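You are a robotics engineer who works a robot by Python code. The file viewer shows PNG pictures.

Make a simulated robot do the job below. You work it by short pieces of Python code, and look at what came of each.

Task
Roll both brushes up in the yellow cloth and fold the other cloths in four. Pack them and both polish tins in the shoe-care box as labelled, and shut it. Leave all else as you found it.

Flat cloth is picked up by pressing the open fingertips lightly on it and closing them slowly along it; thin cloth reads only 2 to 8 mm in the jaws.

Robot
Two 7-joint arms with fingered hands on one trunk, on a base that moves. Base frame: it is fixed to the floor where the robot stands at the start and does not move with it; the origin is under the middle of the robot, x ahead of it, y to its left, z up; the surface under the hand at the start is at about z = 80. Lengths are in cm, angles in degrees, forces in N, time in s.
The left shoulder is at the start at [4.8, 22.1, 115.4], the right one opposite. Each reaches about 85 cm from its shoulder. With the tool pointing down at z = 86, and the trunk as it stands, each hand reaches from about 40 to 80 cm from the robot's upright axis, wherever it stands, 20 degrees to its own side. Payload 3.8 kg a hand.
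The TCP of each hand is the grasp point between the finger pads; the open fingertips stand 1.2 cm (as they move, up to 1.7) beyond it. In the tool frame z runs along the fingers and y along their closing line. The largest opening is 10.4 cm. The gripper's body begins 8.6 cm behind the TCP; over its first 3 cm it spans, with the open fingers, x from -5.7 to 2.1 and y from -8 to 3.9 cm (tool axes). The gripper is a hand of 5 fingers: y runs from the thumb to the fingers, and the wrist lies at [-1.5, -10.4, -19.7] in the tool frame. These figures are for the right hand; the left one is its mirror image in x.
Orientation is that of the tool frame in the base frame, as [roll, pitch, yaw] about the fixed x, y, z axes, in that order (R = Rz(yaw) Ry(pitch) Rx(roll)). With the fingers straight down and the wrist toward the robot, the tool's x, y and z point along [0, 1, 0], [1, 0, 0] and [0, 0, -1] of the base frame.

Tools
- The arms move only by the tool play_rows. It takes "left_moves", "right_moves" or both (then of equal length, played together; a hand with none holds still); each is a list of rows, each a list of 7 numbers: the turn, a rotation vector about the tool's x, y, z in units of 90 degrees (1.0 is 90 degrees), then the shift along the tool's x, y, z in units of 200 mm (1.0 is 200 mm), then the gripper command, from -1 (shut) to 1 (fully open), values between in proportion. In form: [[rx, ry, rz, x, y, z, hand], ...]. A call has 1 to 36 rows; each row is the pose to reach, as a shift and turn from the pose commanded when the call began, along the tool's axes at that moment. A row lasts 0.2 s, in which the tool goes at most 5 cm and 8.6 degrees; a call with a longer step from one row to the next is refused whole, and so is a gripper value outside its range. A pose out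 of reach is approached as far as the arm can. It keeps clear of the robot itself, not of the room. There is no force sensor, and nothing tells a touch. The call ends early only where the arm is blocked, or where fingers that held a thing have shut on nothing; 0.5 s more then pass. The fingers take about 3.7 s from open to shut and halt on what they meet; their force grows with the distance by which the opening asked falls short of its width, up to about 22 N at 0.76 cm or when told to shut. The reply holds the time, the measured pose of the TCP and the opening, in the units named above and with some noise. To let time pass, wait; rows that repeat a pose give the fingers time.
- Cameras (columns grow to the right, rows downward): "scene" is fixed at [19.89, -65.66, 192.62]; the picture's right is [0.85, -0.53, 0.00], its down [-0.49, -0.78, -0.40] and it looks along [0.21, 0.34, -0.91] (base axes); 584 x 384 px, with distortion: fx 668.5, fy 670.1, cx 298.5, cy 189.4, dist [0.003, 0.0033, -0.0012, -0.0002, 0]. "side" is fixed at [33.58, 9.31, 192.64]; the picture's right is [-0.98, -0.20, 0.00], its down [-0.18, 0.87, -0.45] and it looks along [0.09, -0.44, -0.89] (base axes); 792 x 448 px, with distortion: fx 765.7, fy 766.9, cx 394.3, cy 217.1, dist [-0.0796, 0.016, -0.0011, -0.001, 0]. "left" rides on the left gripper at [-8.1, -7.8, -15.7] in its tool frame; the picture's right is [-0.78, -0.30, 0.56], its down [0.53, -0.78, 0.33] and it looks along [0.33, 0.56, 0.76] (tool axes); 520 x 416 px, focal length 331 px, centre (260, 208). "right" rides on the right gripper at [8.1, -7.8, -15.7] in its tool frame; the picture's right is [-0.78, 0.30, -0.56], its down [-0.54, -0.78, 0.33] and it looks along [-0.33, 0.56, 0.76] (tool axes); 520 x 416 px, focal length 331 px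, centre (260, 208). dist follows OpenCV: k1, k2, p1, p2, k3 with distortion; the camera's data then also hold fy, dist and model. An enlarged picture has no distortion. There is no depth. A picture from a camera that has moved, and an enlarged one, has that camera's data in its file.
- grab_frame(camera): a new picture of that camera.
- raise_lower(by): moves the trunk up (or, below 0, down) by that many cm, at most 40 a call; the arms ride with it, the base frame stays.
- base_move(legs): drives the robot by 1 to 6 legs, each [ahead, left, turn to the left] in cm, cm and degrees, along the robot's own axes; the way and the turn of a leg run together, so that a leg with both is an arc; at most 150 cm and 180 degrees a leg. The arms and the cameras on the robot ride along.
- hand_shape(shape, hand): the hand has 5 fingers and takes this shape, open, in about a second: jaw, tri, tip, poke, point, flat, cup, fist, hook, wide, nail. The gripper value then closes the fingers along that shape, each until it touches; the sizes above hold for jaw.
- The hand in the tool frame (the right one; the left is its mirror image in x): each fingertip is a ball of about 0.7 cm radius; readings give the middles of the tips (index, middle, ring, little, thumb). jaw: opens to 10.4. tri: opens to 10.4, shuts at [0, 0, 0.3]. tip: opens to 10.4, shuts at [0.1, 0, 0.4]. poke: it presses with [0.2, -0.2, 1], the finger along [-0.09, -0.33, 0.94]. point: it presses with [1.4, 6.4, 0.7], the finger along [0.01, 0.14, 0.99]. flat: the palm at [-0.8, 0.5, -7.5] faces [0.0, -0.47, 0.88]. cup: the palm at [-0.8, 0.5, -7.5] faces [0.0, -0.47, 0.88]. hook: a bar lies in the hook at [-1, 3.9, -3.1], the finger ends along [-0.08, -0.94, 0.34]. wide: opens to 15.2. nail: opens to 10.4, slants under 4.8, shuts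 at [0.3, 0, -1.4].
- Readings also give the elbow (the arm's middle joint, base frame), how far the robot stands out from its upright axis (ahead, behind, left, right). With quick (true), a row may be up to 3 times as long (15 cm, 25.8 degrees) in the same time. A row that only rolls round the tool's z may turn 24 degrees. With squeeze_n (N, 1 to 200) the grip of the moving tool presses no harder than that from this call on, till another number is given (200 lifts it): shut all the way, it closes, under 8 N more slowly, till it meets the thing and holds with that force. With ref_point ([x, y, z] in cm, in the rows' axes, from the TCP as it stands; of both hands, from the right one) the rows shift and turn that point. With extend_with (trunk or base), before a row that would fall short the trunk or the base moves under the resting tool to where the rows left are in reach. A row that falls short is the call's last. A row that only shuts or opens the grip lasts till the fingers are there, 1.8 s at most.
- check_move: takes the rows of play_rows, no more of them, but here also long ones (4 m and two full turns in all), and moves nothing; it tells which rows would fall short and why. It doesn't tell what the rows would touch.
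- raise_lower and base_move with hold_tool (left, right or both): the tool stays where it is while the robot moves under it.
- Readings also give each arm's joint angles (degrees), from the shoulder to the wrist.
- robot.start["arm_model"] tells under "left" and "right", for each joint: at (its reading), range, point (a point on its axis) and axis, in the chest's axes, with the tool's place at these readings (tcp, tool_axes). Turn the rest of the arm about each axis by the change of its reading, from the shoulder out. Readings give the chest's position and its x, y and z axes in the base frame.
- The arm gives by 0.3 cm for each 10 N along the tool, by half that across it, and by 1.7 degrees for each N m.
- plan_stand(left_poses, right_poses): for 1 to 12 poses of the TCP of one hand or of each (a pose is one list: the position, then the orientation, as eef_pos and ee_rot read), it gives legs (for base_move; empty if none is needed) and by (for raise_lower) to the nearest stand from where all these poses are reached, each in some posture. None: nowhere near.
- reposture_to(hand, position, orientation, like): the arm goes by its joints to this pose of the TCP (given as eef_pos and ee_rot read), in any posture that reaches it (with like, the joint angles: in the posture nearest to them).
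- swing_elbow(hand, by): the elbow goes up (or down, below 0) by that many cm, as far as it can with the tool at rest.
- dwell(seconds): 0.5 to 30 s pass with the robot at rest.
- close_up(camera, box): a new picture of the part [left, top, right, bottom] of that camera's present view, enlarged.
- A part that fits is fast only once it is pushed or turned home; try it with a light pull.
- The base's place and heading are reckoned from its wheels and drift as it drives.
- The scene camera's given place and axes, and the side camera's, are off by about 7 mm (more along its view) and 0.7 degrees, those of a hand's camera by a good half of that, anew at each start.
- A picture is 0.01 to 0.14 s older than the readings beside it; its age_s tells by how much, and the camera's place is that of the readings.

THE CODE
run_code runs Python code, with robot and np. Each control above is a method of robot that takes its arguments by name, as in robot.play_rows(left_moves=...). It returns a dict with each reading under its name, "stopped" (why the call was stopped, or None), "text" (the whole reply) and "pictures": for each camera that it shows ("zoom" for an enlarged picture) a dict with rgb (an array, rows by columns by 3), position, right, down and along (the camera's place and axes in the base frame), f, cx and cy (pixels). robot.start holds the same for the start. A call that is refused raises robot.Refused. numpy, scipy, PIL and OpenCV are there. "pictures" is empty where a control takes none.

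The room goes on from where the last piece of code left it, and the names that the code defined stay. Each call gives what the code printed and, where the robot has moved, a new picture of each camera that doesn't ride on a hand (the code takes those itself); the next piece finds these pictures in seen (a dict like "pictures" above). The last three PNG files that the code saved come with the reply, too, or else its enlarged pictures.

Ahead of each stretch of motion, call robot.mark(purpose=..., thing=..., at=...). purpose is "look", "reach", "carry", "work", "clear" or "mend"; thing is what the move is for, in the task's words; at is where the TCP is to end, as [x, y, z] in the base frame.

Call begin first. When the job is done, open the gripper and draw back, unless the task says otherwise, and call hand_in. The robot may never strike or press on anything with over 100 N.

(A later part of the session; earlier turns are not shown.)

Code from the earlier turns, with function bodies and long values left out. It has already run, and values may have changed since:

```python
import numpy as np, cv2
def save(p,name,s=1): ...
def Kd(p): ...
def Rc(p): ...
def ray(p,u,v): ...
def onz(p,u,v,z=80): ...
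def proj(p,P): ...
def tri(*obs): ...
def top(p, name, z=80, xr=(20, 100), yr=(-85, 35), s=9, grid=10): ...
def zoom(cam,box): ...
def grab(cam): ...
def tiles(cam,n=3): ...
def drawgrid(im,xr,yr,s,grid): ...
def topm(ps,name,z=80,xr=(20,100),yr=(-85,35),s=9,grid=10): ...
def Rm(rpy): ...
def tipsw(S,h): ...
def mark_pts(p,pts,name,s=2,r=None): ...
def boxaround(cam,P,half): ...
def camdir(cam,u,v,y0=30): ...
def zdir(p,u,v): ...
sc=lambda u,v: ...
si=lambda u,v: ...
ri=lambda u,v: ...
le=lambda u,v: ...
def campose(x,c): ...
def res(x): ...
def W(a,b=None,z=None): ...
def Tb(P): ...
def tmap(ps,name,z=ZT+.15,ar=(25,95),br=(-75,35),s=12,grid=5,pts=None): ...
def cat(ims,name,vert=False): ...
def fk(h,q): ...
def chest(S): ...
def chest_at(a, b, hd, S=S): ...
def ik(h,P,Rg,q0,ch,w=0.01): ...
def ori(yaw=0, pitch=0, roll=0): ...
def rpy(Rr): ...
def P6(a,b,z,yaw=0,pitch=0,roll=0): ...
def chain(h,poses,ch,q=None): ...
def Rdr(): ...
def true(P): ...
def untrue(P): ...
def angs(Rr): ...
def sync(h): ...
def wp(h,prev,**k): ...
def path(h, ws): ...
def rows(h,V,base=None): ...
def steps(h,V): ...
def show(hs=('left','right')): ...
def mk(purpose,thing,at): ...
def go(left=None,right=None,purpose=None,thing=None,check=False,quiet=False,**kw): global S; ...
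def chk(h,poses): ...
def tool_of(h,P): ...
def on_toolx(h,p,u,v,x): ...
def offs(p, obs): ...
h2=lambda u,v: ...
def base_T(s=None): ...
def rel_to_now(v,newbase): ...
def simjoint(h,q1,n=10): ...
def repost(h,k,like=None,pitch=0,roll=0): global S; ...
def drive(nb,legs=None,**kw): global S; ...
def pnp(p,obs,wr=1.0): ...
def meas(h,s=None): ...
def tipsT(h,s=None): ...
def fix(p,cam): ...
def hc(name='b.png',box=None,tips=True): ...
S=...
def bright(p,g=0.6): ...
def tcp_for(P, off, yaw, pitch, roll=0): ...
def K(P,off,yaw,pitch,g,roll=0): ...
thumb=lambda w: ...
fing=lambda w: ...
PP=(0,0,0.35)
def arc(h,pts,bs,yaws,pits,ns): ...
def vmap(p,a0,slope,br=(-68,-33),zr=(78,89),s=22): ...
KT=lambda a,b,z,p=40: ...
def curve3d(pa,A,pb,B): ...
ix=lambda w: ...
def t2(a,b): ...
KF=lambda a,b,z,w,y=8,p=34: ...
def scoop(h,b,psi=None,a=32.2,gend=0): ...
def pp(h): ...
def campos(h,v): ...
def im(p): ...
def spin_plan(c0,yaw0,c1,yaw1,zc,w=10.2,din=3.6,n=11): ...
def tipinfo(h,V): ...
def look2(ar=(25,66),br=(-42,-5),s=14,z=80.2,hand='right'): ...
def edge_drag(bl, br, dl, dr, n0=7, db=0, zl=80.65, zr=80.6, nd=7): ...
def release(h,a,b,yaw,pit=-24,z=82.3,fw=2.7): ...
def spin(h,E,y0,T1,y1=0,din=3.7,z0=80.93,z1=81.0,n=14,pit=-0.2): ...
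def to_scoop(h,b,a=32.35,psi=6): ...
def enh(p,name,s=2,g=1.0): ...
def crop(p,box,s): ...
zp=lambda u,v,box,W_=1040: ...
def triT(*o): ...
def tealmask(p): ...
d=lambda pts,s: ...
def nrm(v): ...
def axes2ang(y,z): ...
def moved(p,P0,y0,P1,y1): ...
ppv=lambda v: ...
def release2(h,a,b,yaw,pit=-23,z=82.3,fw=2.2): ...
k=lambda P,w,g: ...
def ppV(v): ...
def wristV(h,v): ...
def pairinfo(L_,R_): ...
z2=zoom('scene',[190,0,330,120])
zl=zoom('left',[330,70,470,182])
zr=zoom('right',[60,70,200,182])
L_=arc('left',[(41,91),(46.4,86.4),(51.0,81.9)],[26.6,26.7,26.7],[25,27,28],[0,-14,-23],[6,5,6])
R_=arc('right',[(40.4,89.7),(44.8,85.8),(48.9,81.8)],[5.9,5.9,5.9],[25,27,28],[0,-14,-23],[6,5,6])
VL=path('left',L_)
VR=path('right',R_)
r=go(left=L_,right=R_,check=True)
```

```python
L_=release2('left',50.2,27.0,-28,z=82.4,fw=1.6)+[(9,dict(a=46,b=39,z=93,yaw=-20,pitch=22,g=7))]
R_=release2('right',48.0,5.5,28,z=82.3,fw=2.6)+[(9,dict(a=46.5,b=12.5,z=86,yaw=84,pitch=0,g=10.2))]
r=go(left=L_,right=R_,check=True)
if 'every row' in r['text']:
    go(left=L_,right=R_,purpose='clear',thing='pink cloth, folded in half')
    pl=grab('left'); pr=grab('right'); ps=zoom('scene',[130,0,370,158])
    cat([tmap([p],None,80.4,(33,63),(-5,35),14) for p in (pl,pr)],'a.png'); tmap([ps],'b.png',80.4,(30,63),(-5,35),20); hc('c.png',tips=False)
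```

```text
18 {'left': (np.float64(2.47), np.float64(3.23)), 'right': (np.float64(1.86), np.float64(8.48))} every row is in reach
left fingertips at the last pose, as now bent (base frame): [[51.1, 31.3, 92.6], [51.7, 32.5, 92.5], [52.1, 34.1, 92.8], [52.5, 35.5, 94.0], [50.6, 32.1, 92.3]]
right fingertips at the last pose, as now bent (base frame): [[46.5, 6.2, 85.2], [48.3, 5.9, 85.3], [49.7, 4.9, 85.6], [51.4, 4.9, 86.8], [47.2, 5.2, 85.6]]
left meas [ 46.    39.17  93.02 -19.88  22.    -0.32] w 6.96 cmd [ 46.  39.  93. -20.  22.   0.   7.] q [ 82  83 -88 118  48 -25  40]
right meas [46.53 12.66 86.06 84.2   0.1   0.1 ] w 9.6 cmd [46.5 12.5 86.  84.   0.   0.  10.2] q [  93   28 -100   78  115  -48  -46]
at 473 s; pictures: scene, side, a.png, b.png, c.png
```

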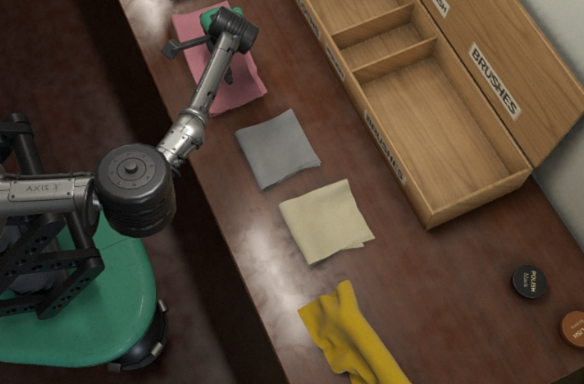

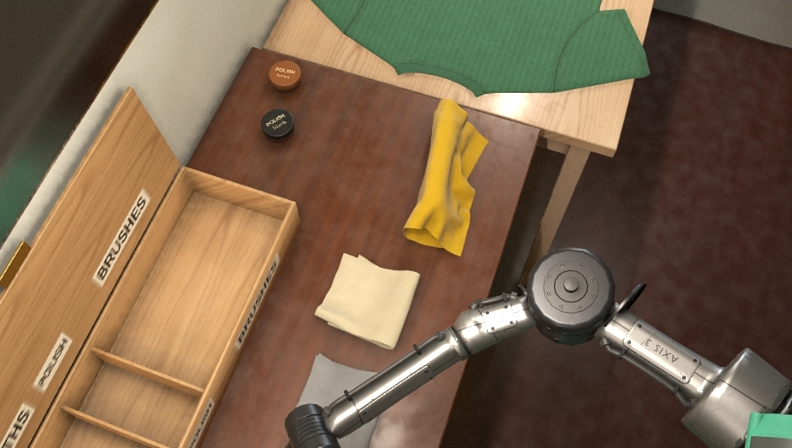

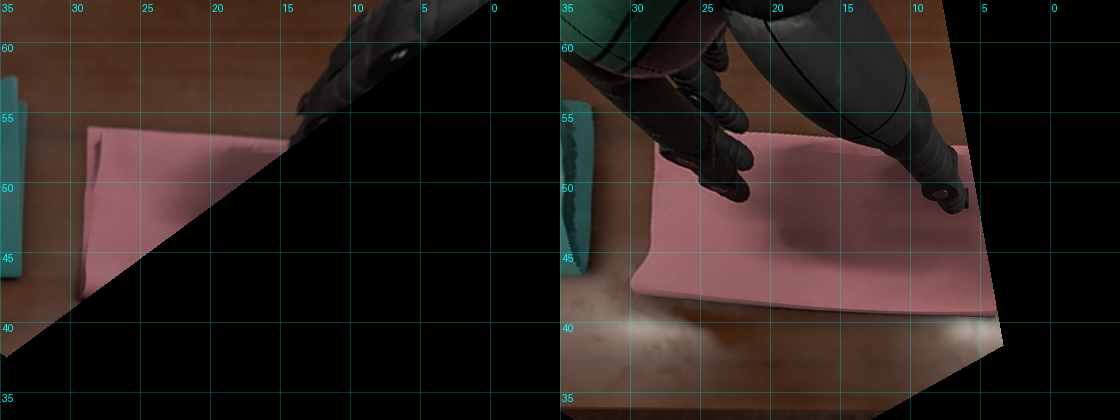

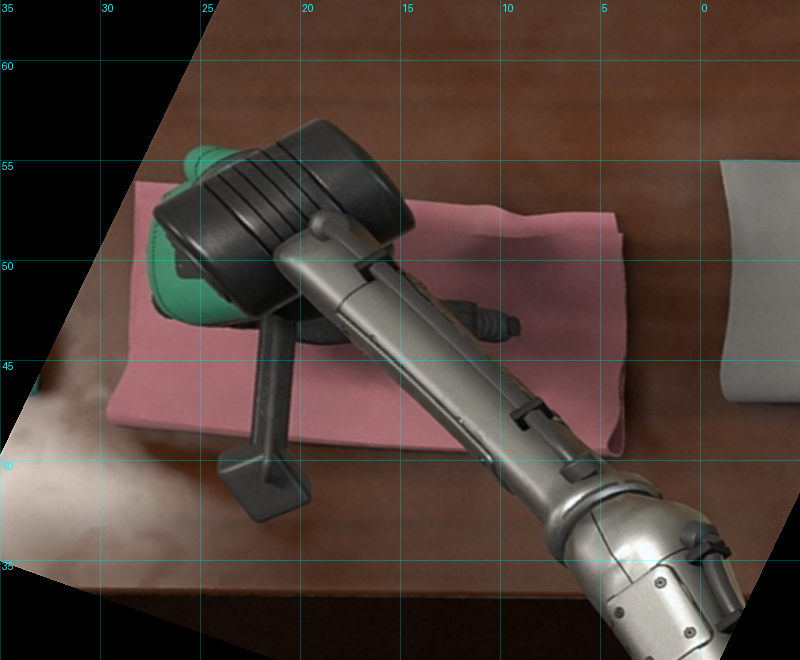

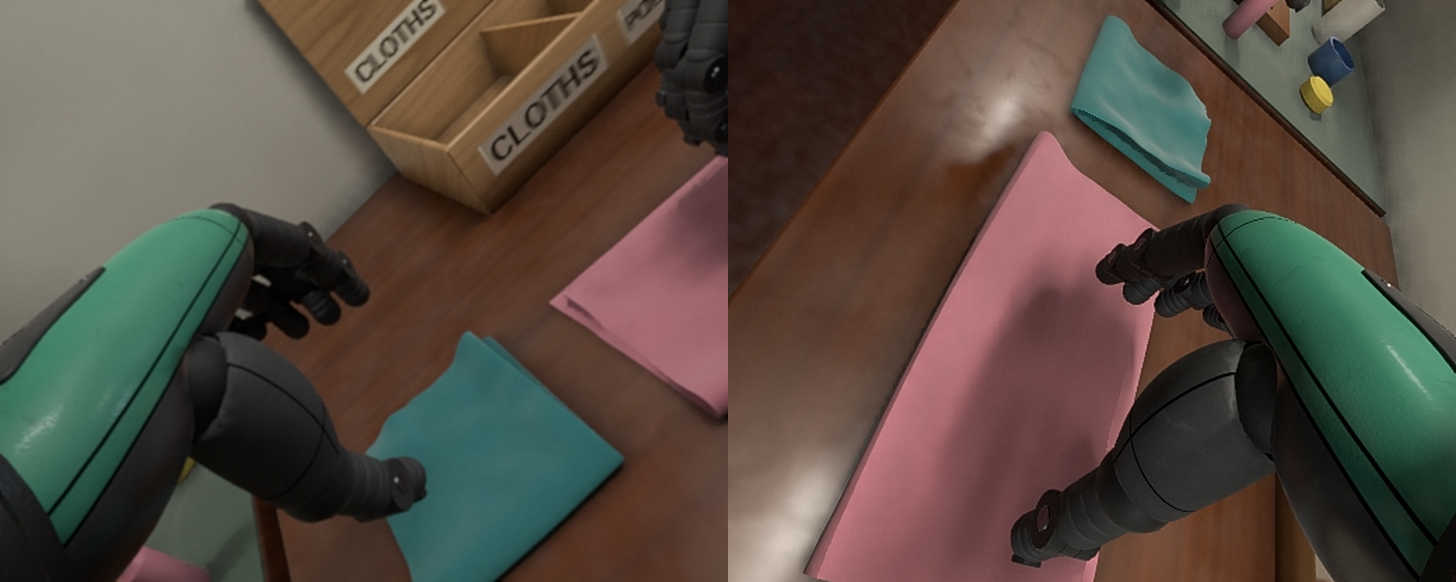

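```python
R_=spin('right',(46.4,3.8),86.5,(34.35,14),y1=0)
r=go(right=R_,check=True)
if 'every row' in r['text']:
    go(right=R_,purpose='work',thing='turn the pink cloth for the second fold')
    pl=grab('left'); pr=grab('right'); ps=zoom('scene',[110,0,350,158])
    cat([tmap([p],None,80.4,(26,60),(-5,35),14) for p in (pl,pr)],'a.png'); tmap([ps],'b.png',80.4,(26,60),(-5,35),20); hc('c.png',tips=False)
```

```text
20 {'right': (np.float64(1.37), np.float64(8.3))} every row is in reach
right fingertips at the last pose, as now bent (base frame): [[46.7, 7.5, 80.3], [46.6, 5.8, 80.2], [46.5, 4.1, 80.6], [45.9, 2.7, 82.4], [35.3, 8.4, 80.4]]
right meas [40.25 14.2  81.18  0.1   0.2  -0.  ] w 9.51 cmd [40.23 14.   81.    0.   -0.2   0.   10.2 ] q [  94   21 -111  106   40  -72  100]
at 478 s; pictures: scene, side, a.png, b.png, c.png
```

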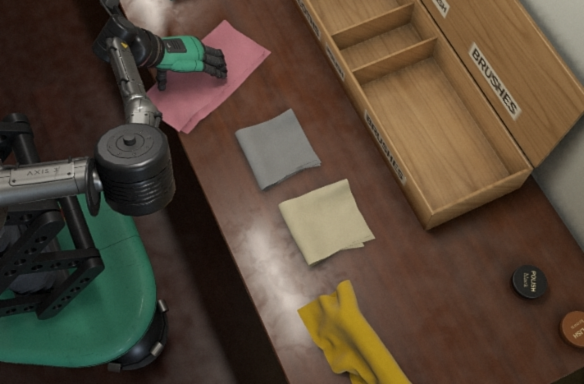

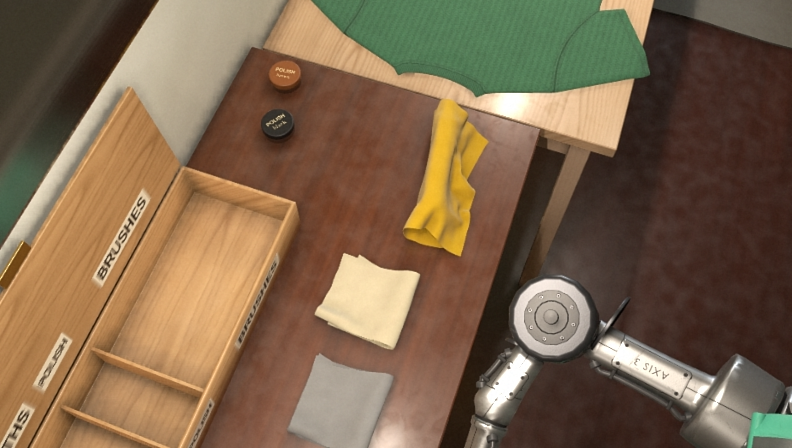

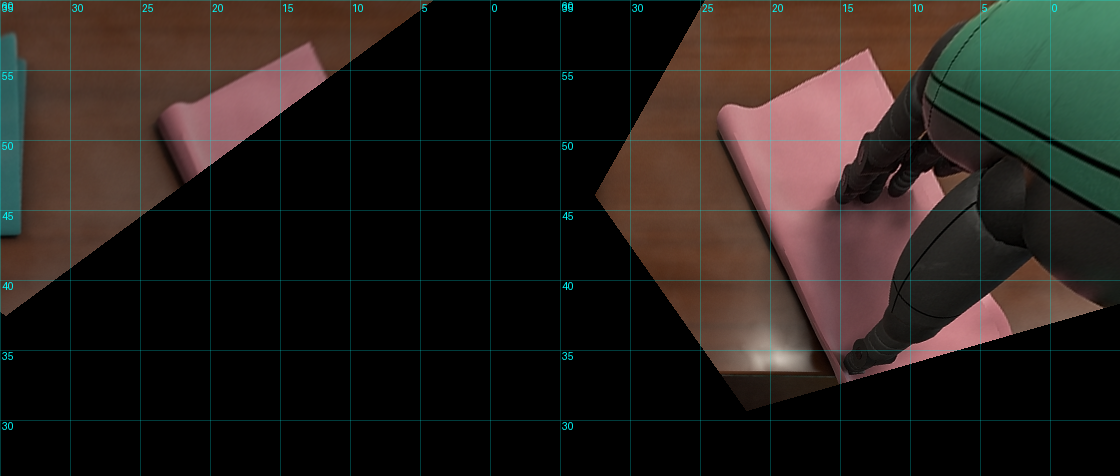

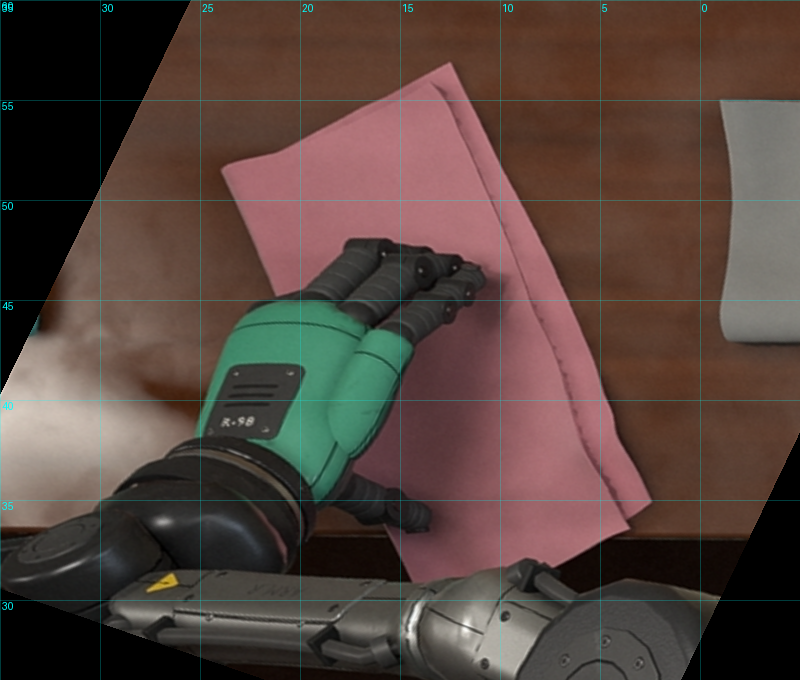

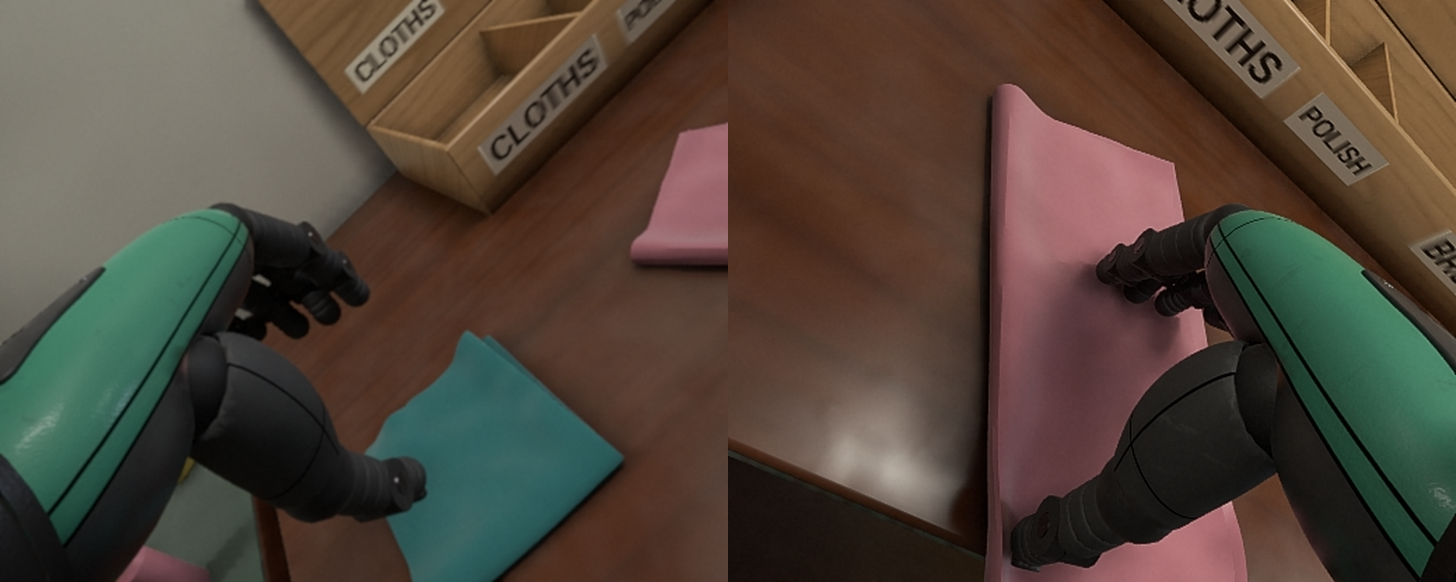

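```python
T1=np.array([34.8,15.4]); y1=-25
c1=T1+5.88*np.array([np.cos(np.radians(y1)),np.sin(np.radians(y1))])
R_=[(2,dict(z=80.88,pitch=1.3)),(7,dict(a=c1[0],b=c1[1],yaw=y1))]
r=go(right=R_,check=True)
if 'every row' in r['text']:
    go(right=R_,purpose='mend',thing='turn the pink cloth square to the table edge')
    pl=grab('left'); pr=grab('right'); ps=zoom('scene',[110,0,350,158])
    cat([tmap([p],None,80.4,(26,60),(-5,35),14) for p in (pl,pr)],'a.png'); tmap([ps],'b.png',80.4,(26,60),(-5,35),20); hc('c.png',tips=False)
```

```text
9 {'right': (np.float64(0.21), np.float64(4.89))} every row is in reach
right fingertips at the last pose, as now bent (base frame): [[45.9, 4.0, 80.3], [45.1, 2.5, 80.2], [44.3, 1.0, 80.6], [43.1, 0.0, 82.4], [35.8, 9.7, 80.3]]
right meas [ 40.1   13.08  81.13 -24.8    1.2    0.1 ] w 9.33 cmd [ 40.13  12.92  80.88 -25.     1.3    0.    10.2 ] q [  89   15 -107  100   44  -90  118]
at 483 s; pictures: scene, side, a.png, b.png, c.png
```

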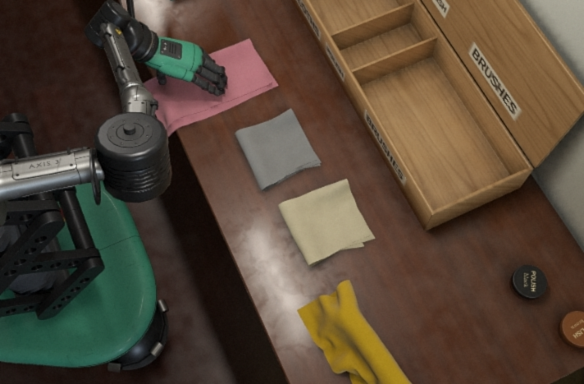

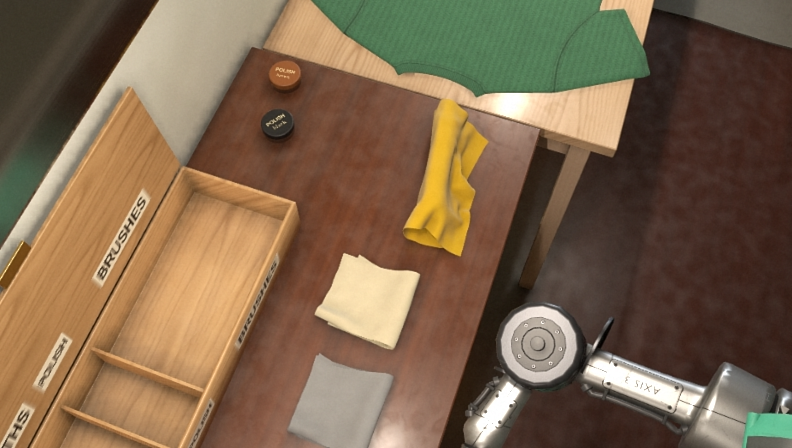

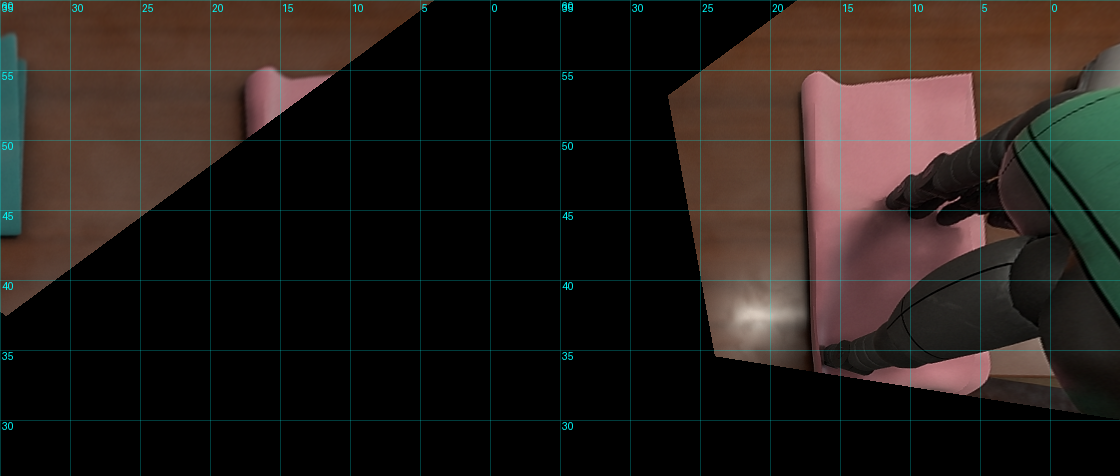

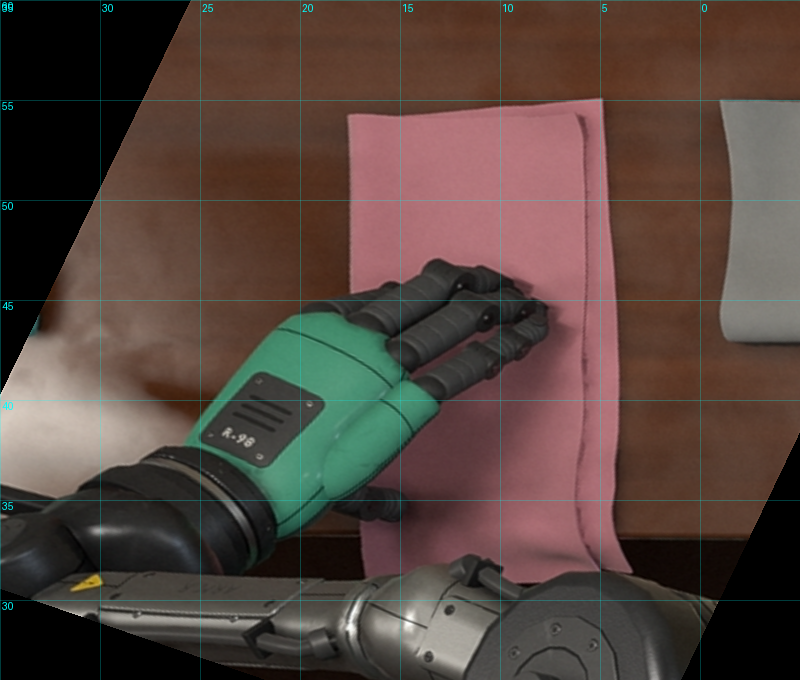

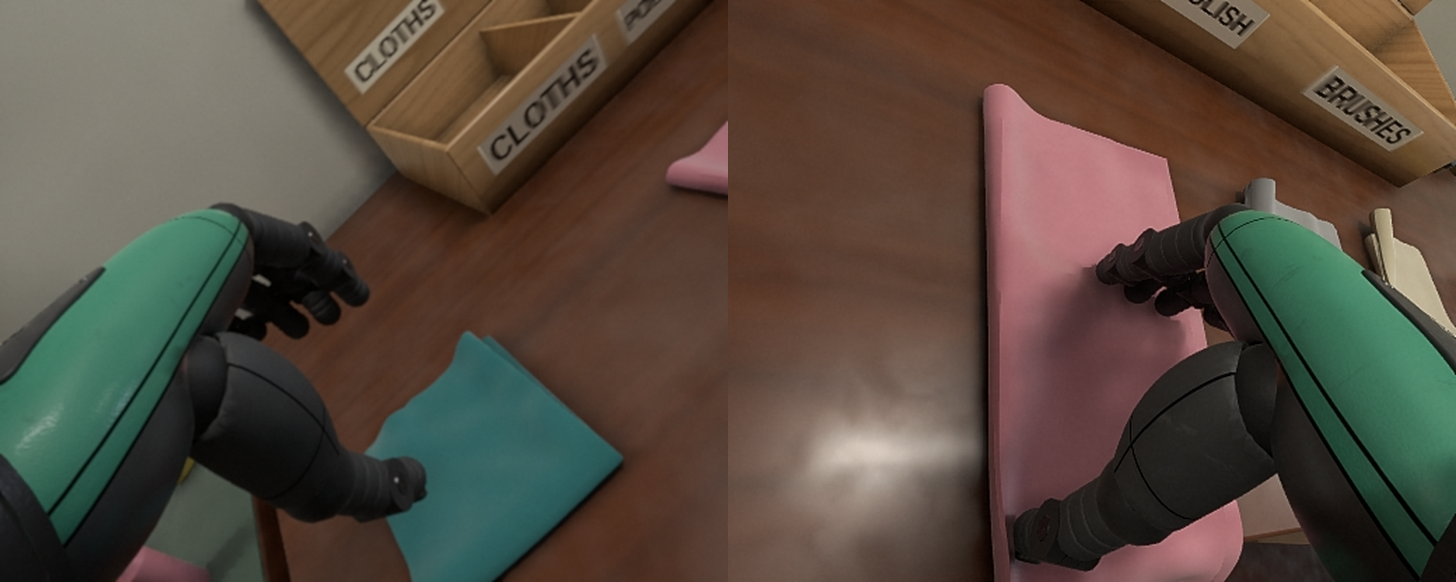

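```python
R_=to_scoop('right',11.2,a=32.3,psi=8)
R_[1]=(6,R_[1][1])
print([n for n,_ in R_], tipinfo('right',path('right',R_)))
r=go(right=R_,check=True)
print(S['text'][:1500])
```

```text
[2, 6, 4, 4, 3, 8, 5, 1] [[34.5, 81.8, 45.1, 81.8], [34.0, 83.0, 44.6, 82.9], [33.1, 82.9, 43.8, 82.9], [31.5, 82.6, 42.6, 83.0], [29.9, 82.2, 41.1, 83.2], [28.4, 81.6, 39.6, 83.3], [27.3, 81.0, 38.3, 83.4], [27.0, 80.4, 37.6, 83.5], [27.1, 79.1, 37.2, 83.2], [27.5, 77.2, 36.8, 82.6], [27.9, 75.6, 36.3, 81.9], [28.1, 74.9, 36.1, 81.5], [28.7, 75.0, 36.6, 81.5], [30.0, 75.1, 37.8, 81.5], [31.4, 75.2, 39.0, 81.6], [32.0, 75.4, 39.5, 81.6], [32.1, 75.7, 39.3, 81.6], [32.2, 76.2, 38.9, 81.7], [32.3, 76.6, 38.5, 81.7], [32.4, 77.0, 38.1, 81.7], [32.4, 77.3, 37.7, 81.7], [32.4, 77.7, 37.3, 81.7], [32.4, 78.1, 36.8, 81.7], [32.3, 78.4, 36.4, 81.7], [32.3, 78.8, 36.0, 81.7], [32.3, 79.1, 35.6, 81.7], [32.3, 79.4, 35.2, 81.7], [32.3, 79.7, 34.8, 81.7], [32.4, 80.1, 34.4, 81.7], [32.4, 80.5, 34.0, 81.7], [32.4, 80.7, 33.7, 81.7], [32.4, 80.8, 33.6, 81.7], [32.4, 80.8, 33.6, 81.7]]
33 {'right': (np.float64(1.66), np.float64(7.77))} every row is in reach
right fingertips at the last pose, as now bent (base frame): [[37.9, 6.5, 84.6], [38.0, 4.8, 84.7], [37.9, 3.1, 85.0], [36.4, 1.6, 86.1], [29.2, 5.8, 77.4]]
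clock: 482.2
left_eef_pos: [50.78, 31.66, 92.86]
left_ee_rot: [158.0, 0.3, 62.7]
left_gripper_width: 6.96
left_shape: jaw
left_fingertips: [[-0.62, 4.22, 0.38], [1.1, 4.19, 0.42], [2.81, 4.14, 0.04], [4.18, 4.41, -1.28], [0.08, -4.32, 0.26]]
left_joint angles: [82.0, 83.0, -87.9, 118.2, 48.1, -25.0, 39.9]
left_elbow: [10.98, 60.8, 113.81]
right_eef_pos: [40.8, 6.57, 80.71]
right_ee_rot: [178.8, -0.1, 58.0]
right_gripper_width: 9.33
right_shape: jaw
right_fingertips: [[0.64, 5.67, 0.4], [-1.04, 5.94, 0.45], [-2.8, 5.87, 0.0], [-4.41, 5.49, -1.86], [-0.04, -5.71, 0.13]]
right_joint angles: [89.4, 15.3, -107.1, 100.5, 43.5, -89.6, 118.3]
right_elbow: [22.89, -19.3, 110.49]
right joints allow a turn about the tool's z of: [80.0, -80.0]
trunk travel left (down, up): [-23.1, 22.5]
robot x, y, heading: [-6.5, 12.18, -7.4]
stands out: [60.0, 38.0, 57.0, 35.0]
chest position: [-5.79, 11.83, 115.99]
chest axes: [[0.983, -0.1279, -0.1319], [0.129, 0.9916, 0.0], [0.1308, -0.017, 0.9913]]
at 485 s; pictures: scene, side
```

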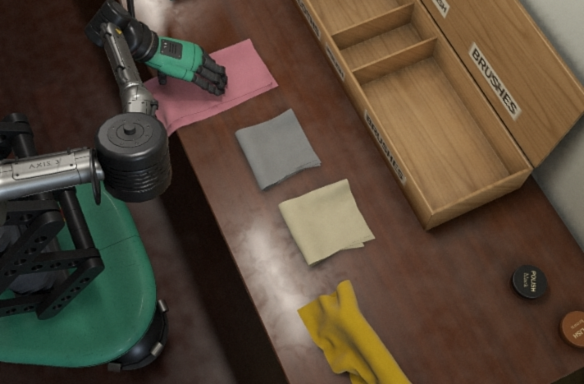

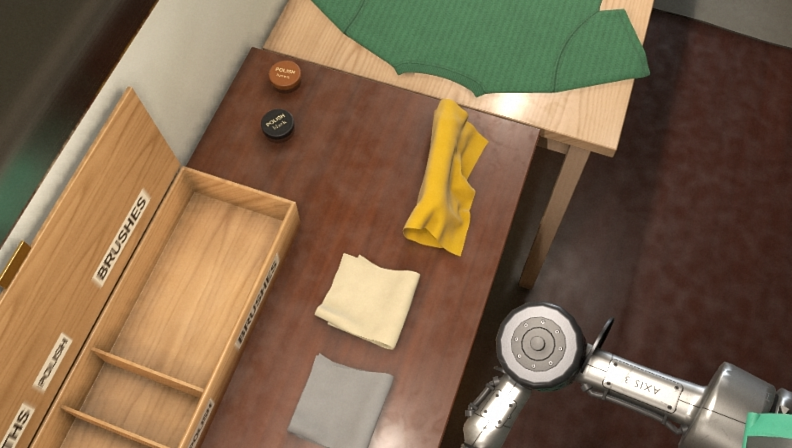

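```python
go(right=R_,purpose='reach',thing='end of the half-folded pink cloth',squeeze_n=15)
pr=grab('right'); ps=zoom('scene',[110,0,350,158])
enh(pr,'a.png',1.8); tmap([ps],'b.png',80.4,(26,60),(-5,35),20)
```

```text
right meas [32.78 11.42 81.53  8.22 39.9   0.13] w 0.0 cmd [32.81 11.27 81.53  8.   40.    0.    0.  ] q [  73   30 -123  124  -29  -96  113]
at 493 s; pictures: scene, side, a.png, b.png
```

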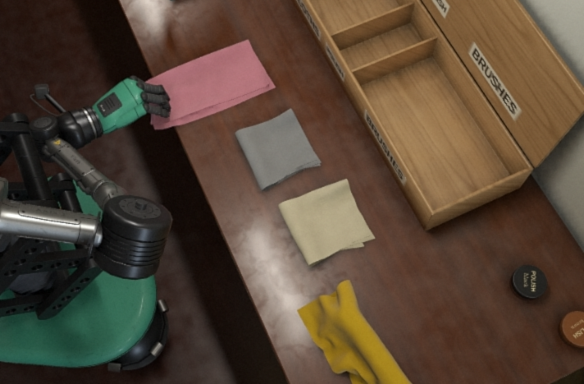

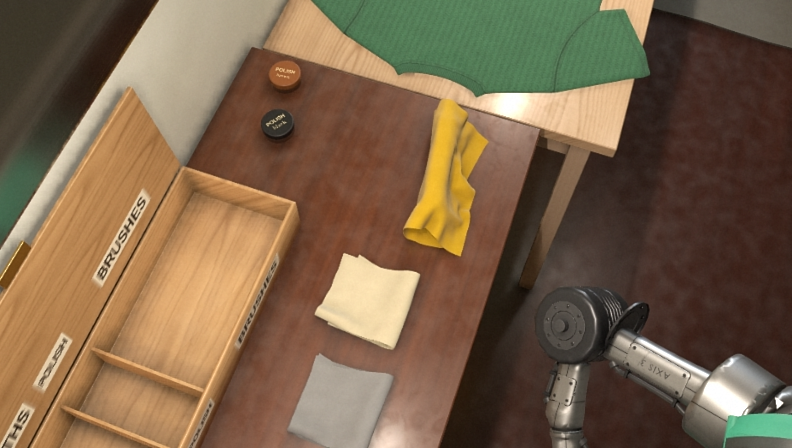

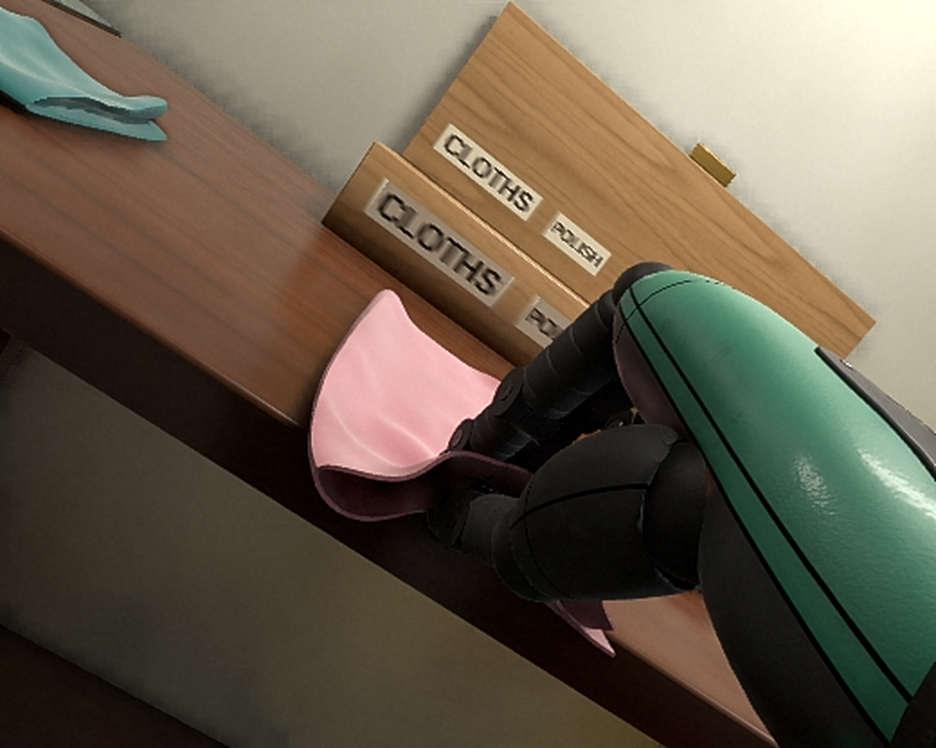

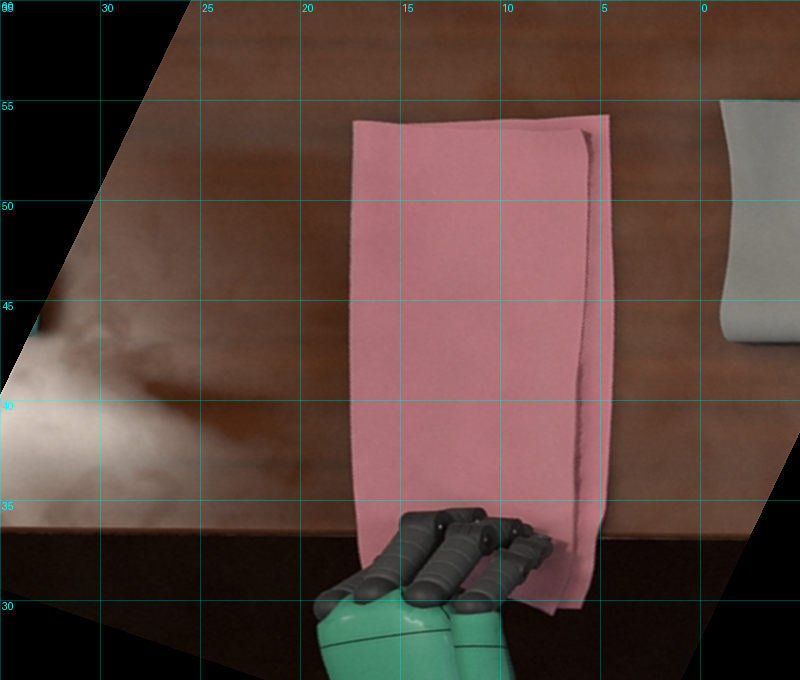

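```python
R_=arc('right',[(35.8,84.4),(41.3,89.7),(46.2,86.2),(50.3,82.4)],[11.3,11.3,11.3,11.3],[6,3,1,0],[30,4,-18,-32],[4,6,5,5])
r=go(right=R_,check=True)
if 'every row' in r['text']:
    go(right=R_,purpose='work',thing='fold the pink cloth in four')
    pl=grab('left'); pr=grab('right'); ps=zoom('scene',[150,0,330,118])
    enh(ps,'b.png',1.8); hc('c.png',tips=False); cat([tmap([p],None,80.6,(33,63),(-5,30),16) for p in (pl,pr)],'a.png')
```

```text
20 {'right': (np.float64(1.51), np.float64(4.74))} every row is in reach
right fingertips at the last pose, as now bent (base frame): [[51.1, 3.8, 81.6], [50.7, 2.5, 81.8], [50.5, 0.9, 82.3], [51.1, -0.6, 83.3], [50.0, 3.7, 82.4]]
right meas [ 50.45  11.49  82.71  -0.16 -32.2   -0.12] w 0.0 cmd [ 50.49  11.3   82.7    0.   -32.     0.     0.  ] q [ 84   5 -84  47  74 -80  42]
at 498 s; pictures: scene, side, b.png, c.png, a.png
```

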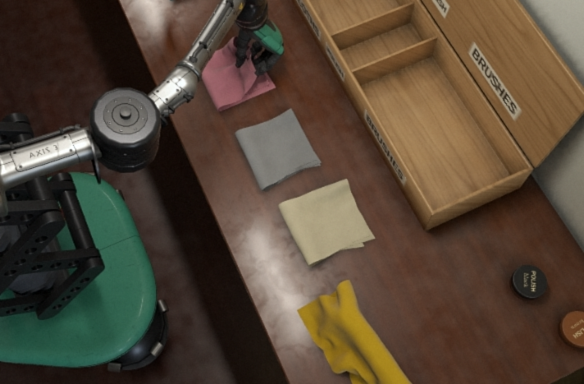

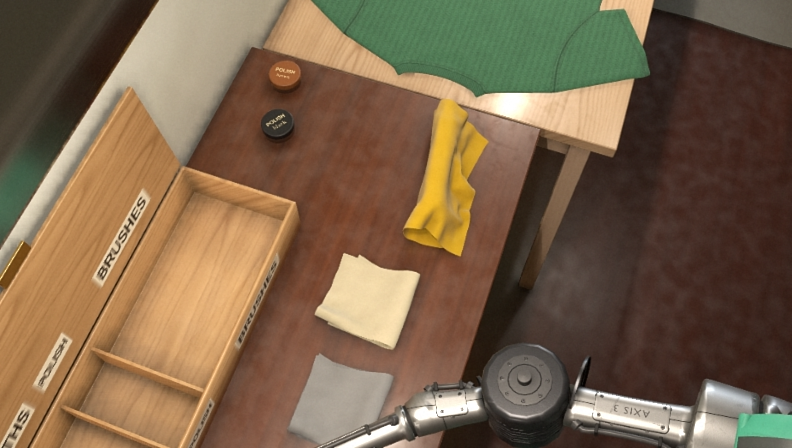

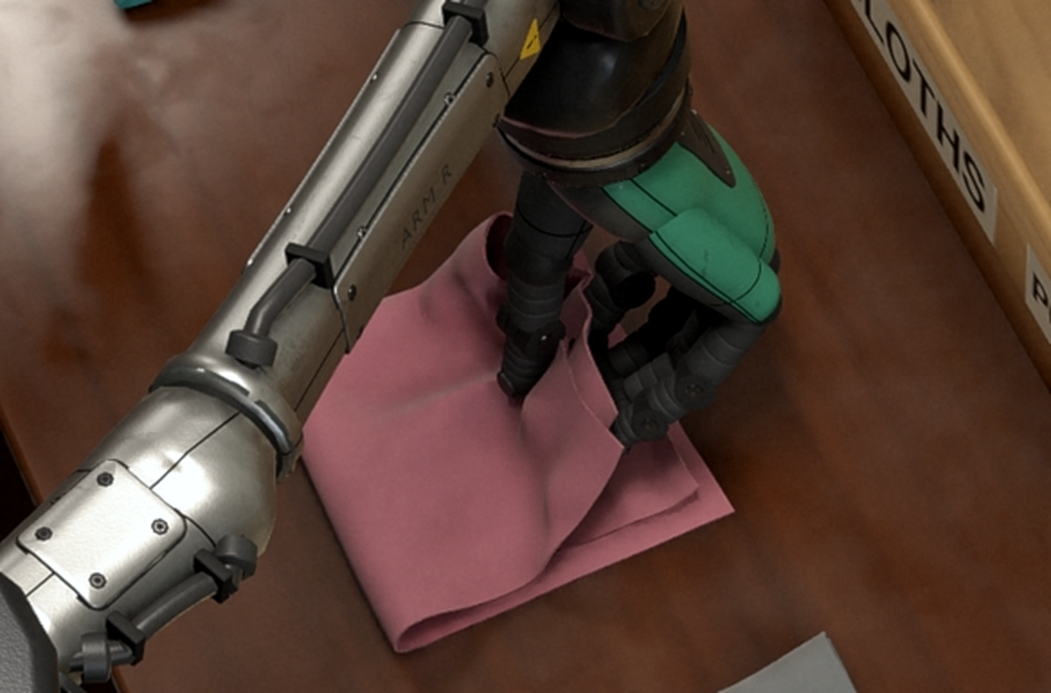

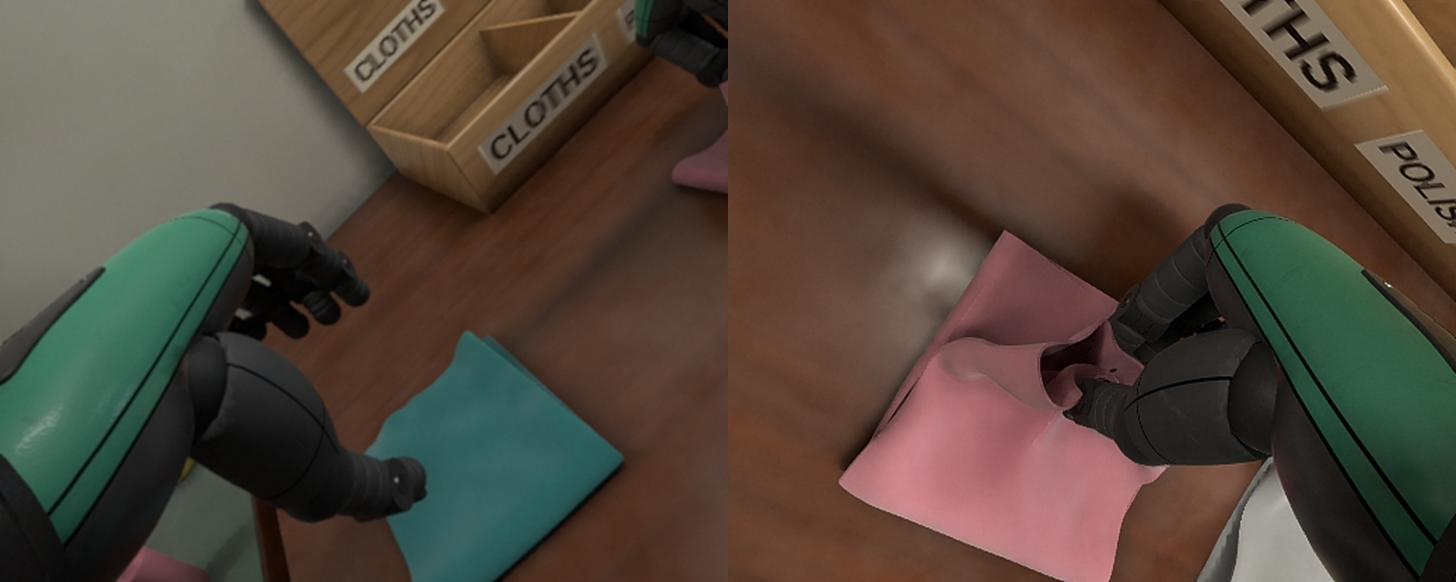

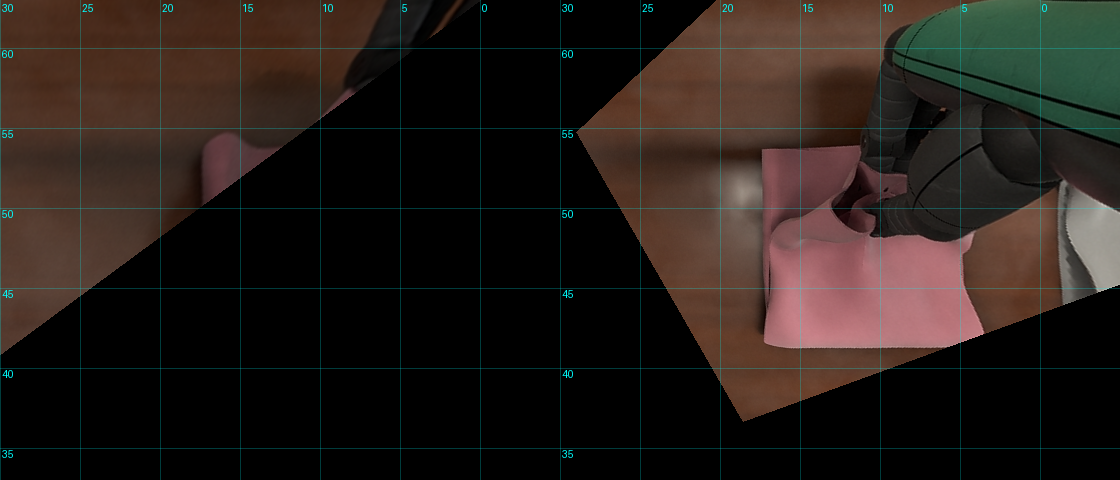

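```python
zr=zoom('right',[100,190,340,382]); enh(zr,'a.png',2); z2=zoom('scene',[195,15,295,115]); enh(z2,'b.png',2)
print(z2['rgb'].shape)
```

```text
(385, 584, 3)
at 498 s; pictures: a.png, b.png
```

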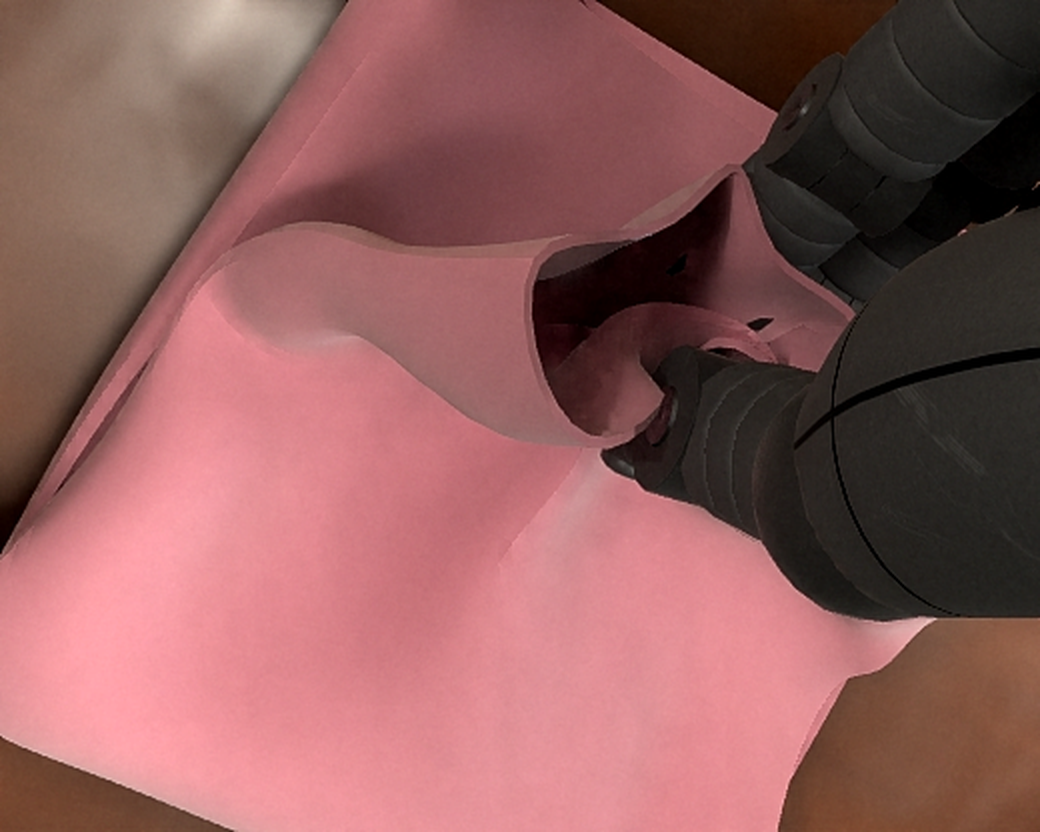

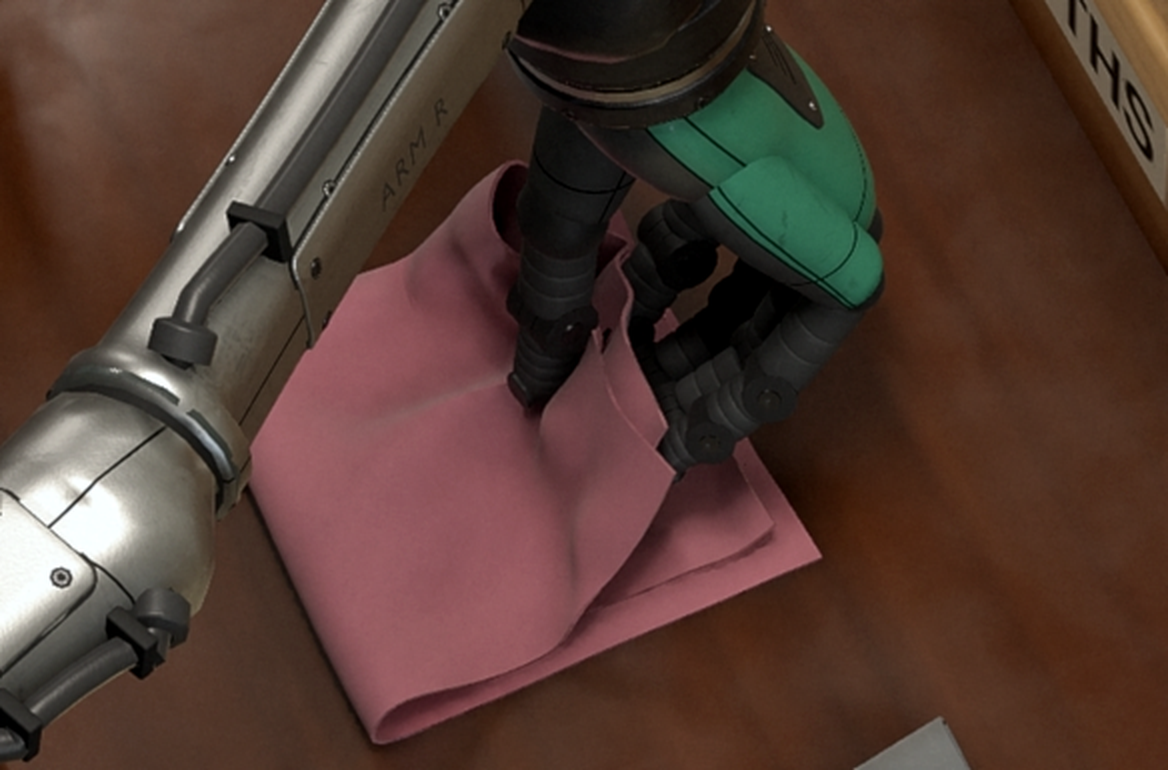

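```python
R_=[(5,K((50.6,11.0,82.5),PP,-22,-33,0))]
r=go(right=R_,check=True)
if 'every row' in r['text']:
    go(right=R_,purpose='work',thing='fold the pink cloth in four')
    zr=zoom('right',[100,190,340,382]); enh(zr,'a.png',2); z2=zoom('scene',[195,15,295,115]); enh(z2,'b.png',2)
```

```text
5 {'right': (np.float64(0.12), np.float64(5.46))} every row is in reach
right fingertips at the last pose, as now bent (base frame): [[51.5, 3.3, 81.6], [50.6, 2.2, 81.9], [49.7, 0.8, 82.4], [49.7, -0.8, 83.4], [50.5, 3.5, 82.5]]
right meas [ 50.79  11.11  82.86 -21.9  -32.8   -0.  ] w 0.0 cmd [ 50.78  10.93  82.79 -22.   -33.     0.     0.  ] q [ 84   7 -85  49  74 -82  64]
at 499 s; pictures: scene, side, a.png, b.png
```

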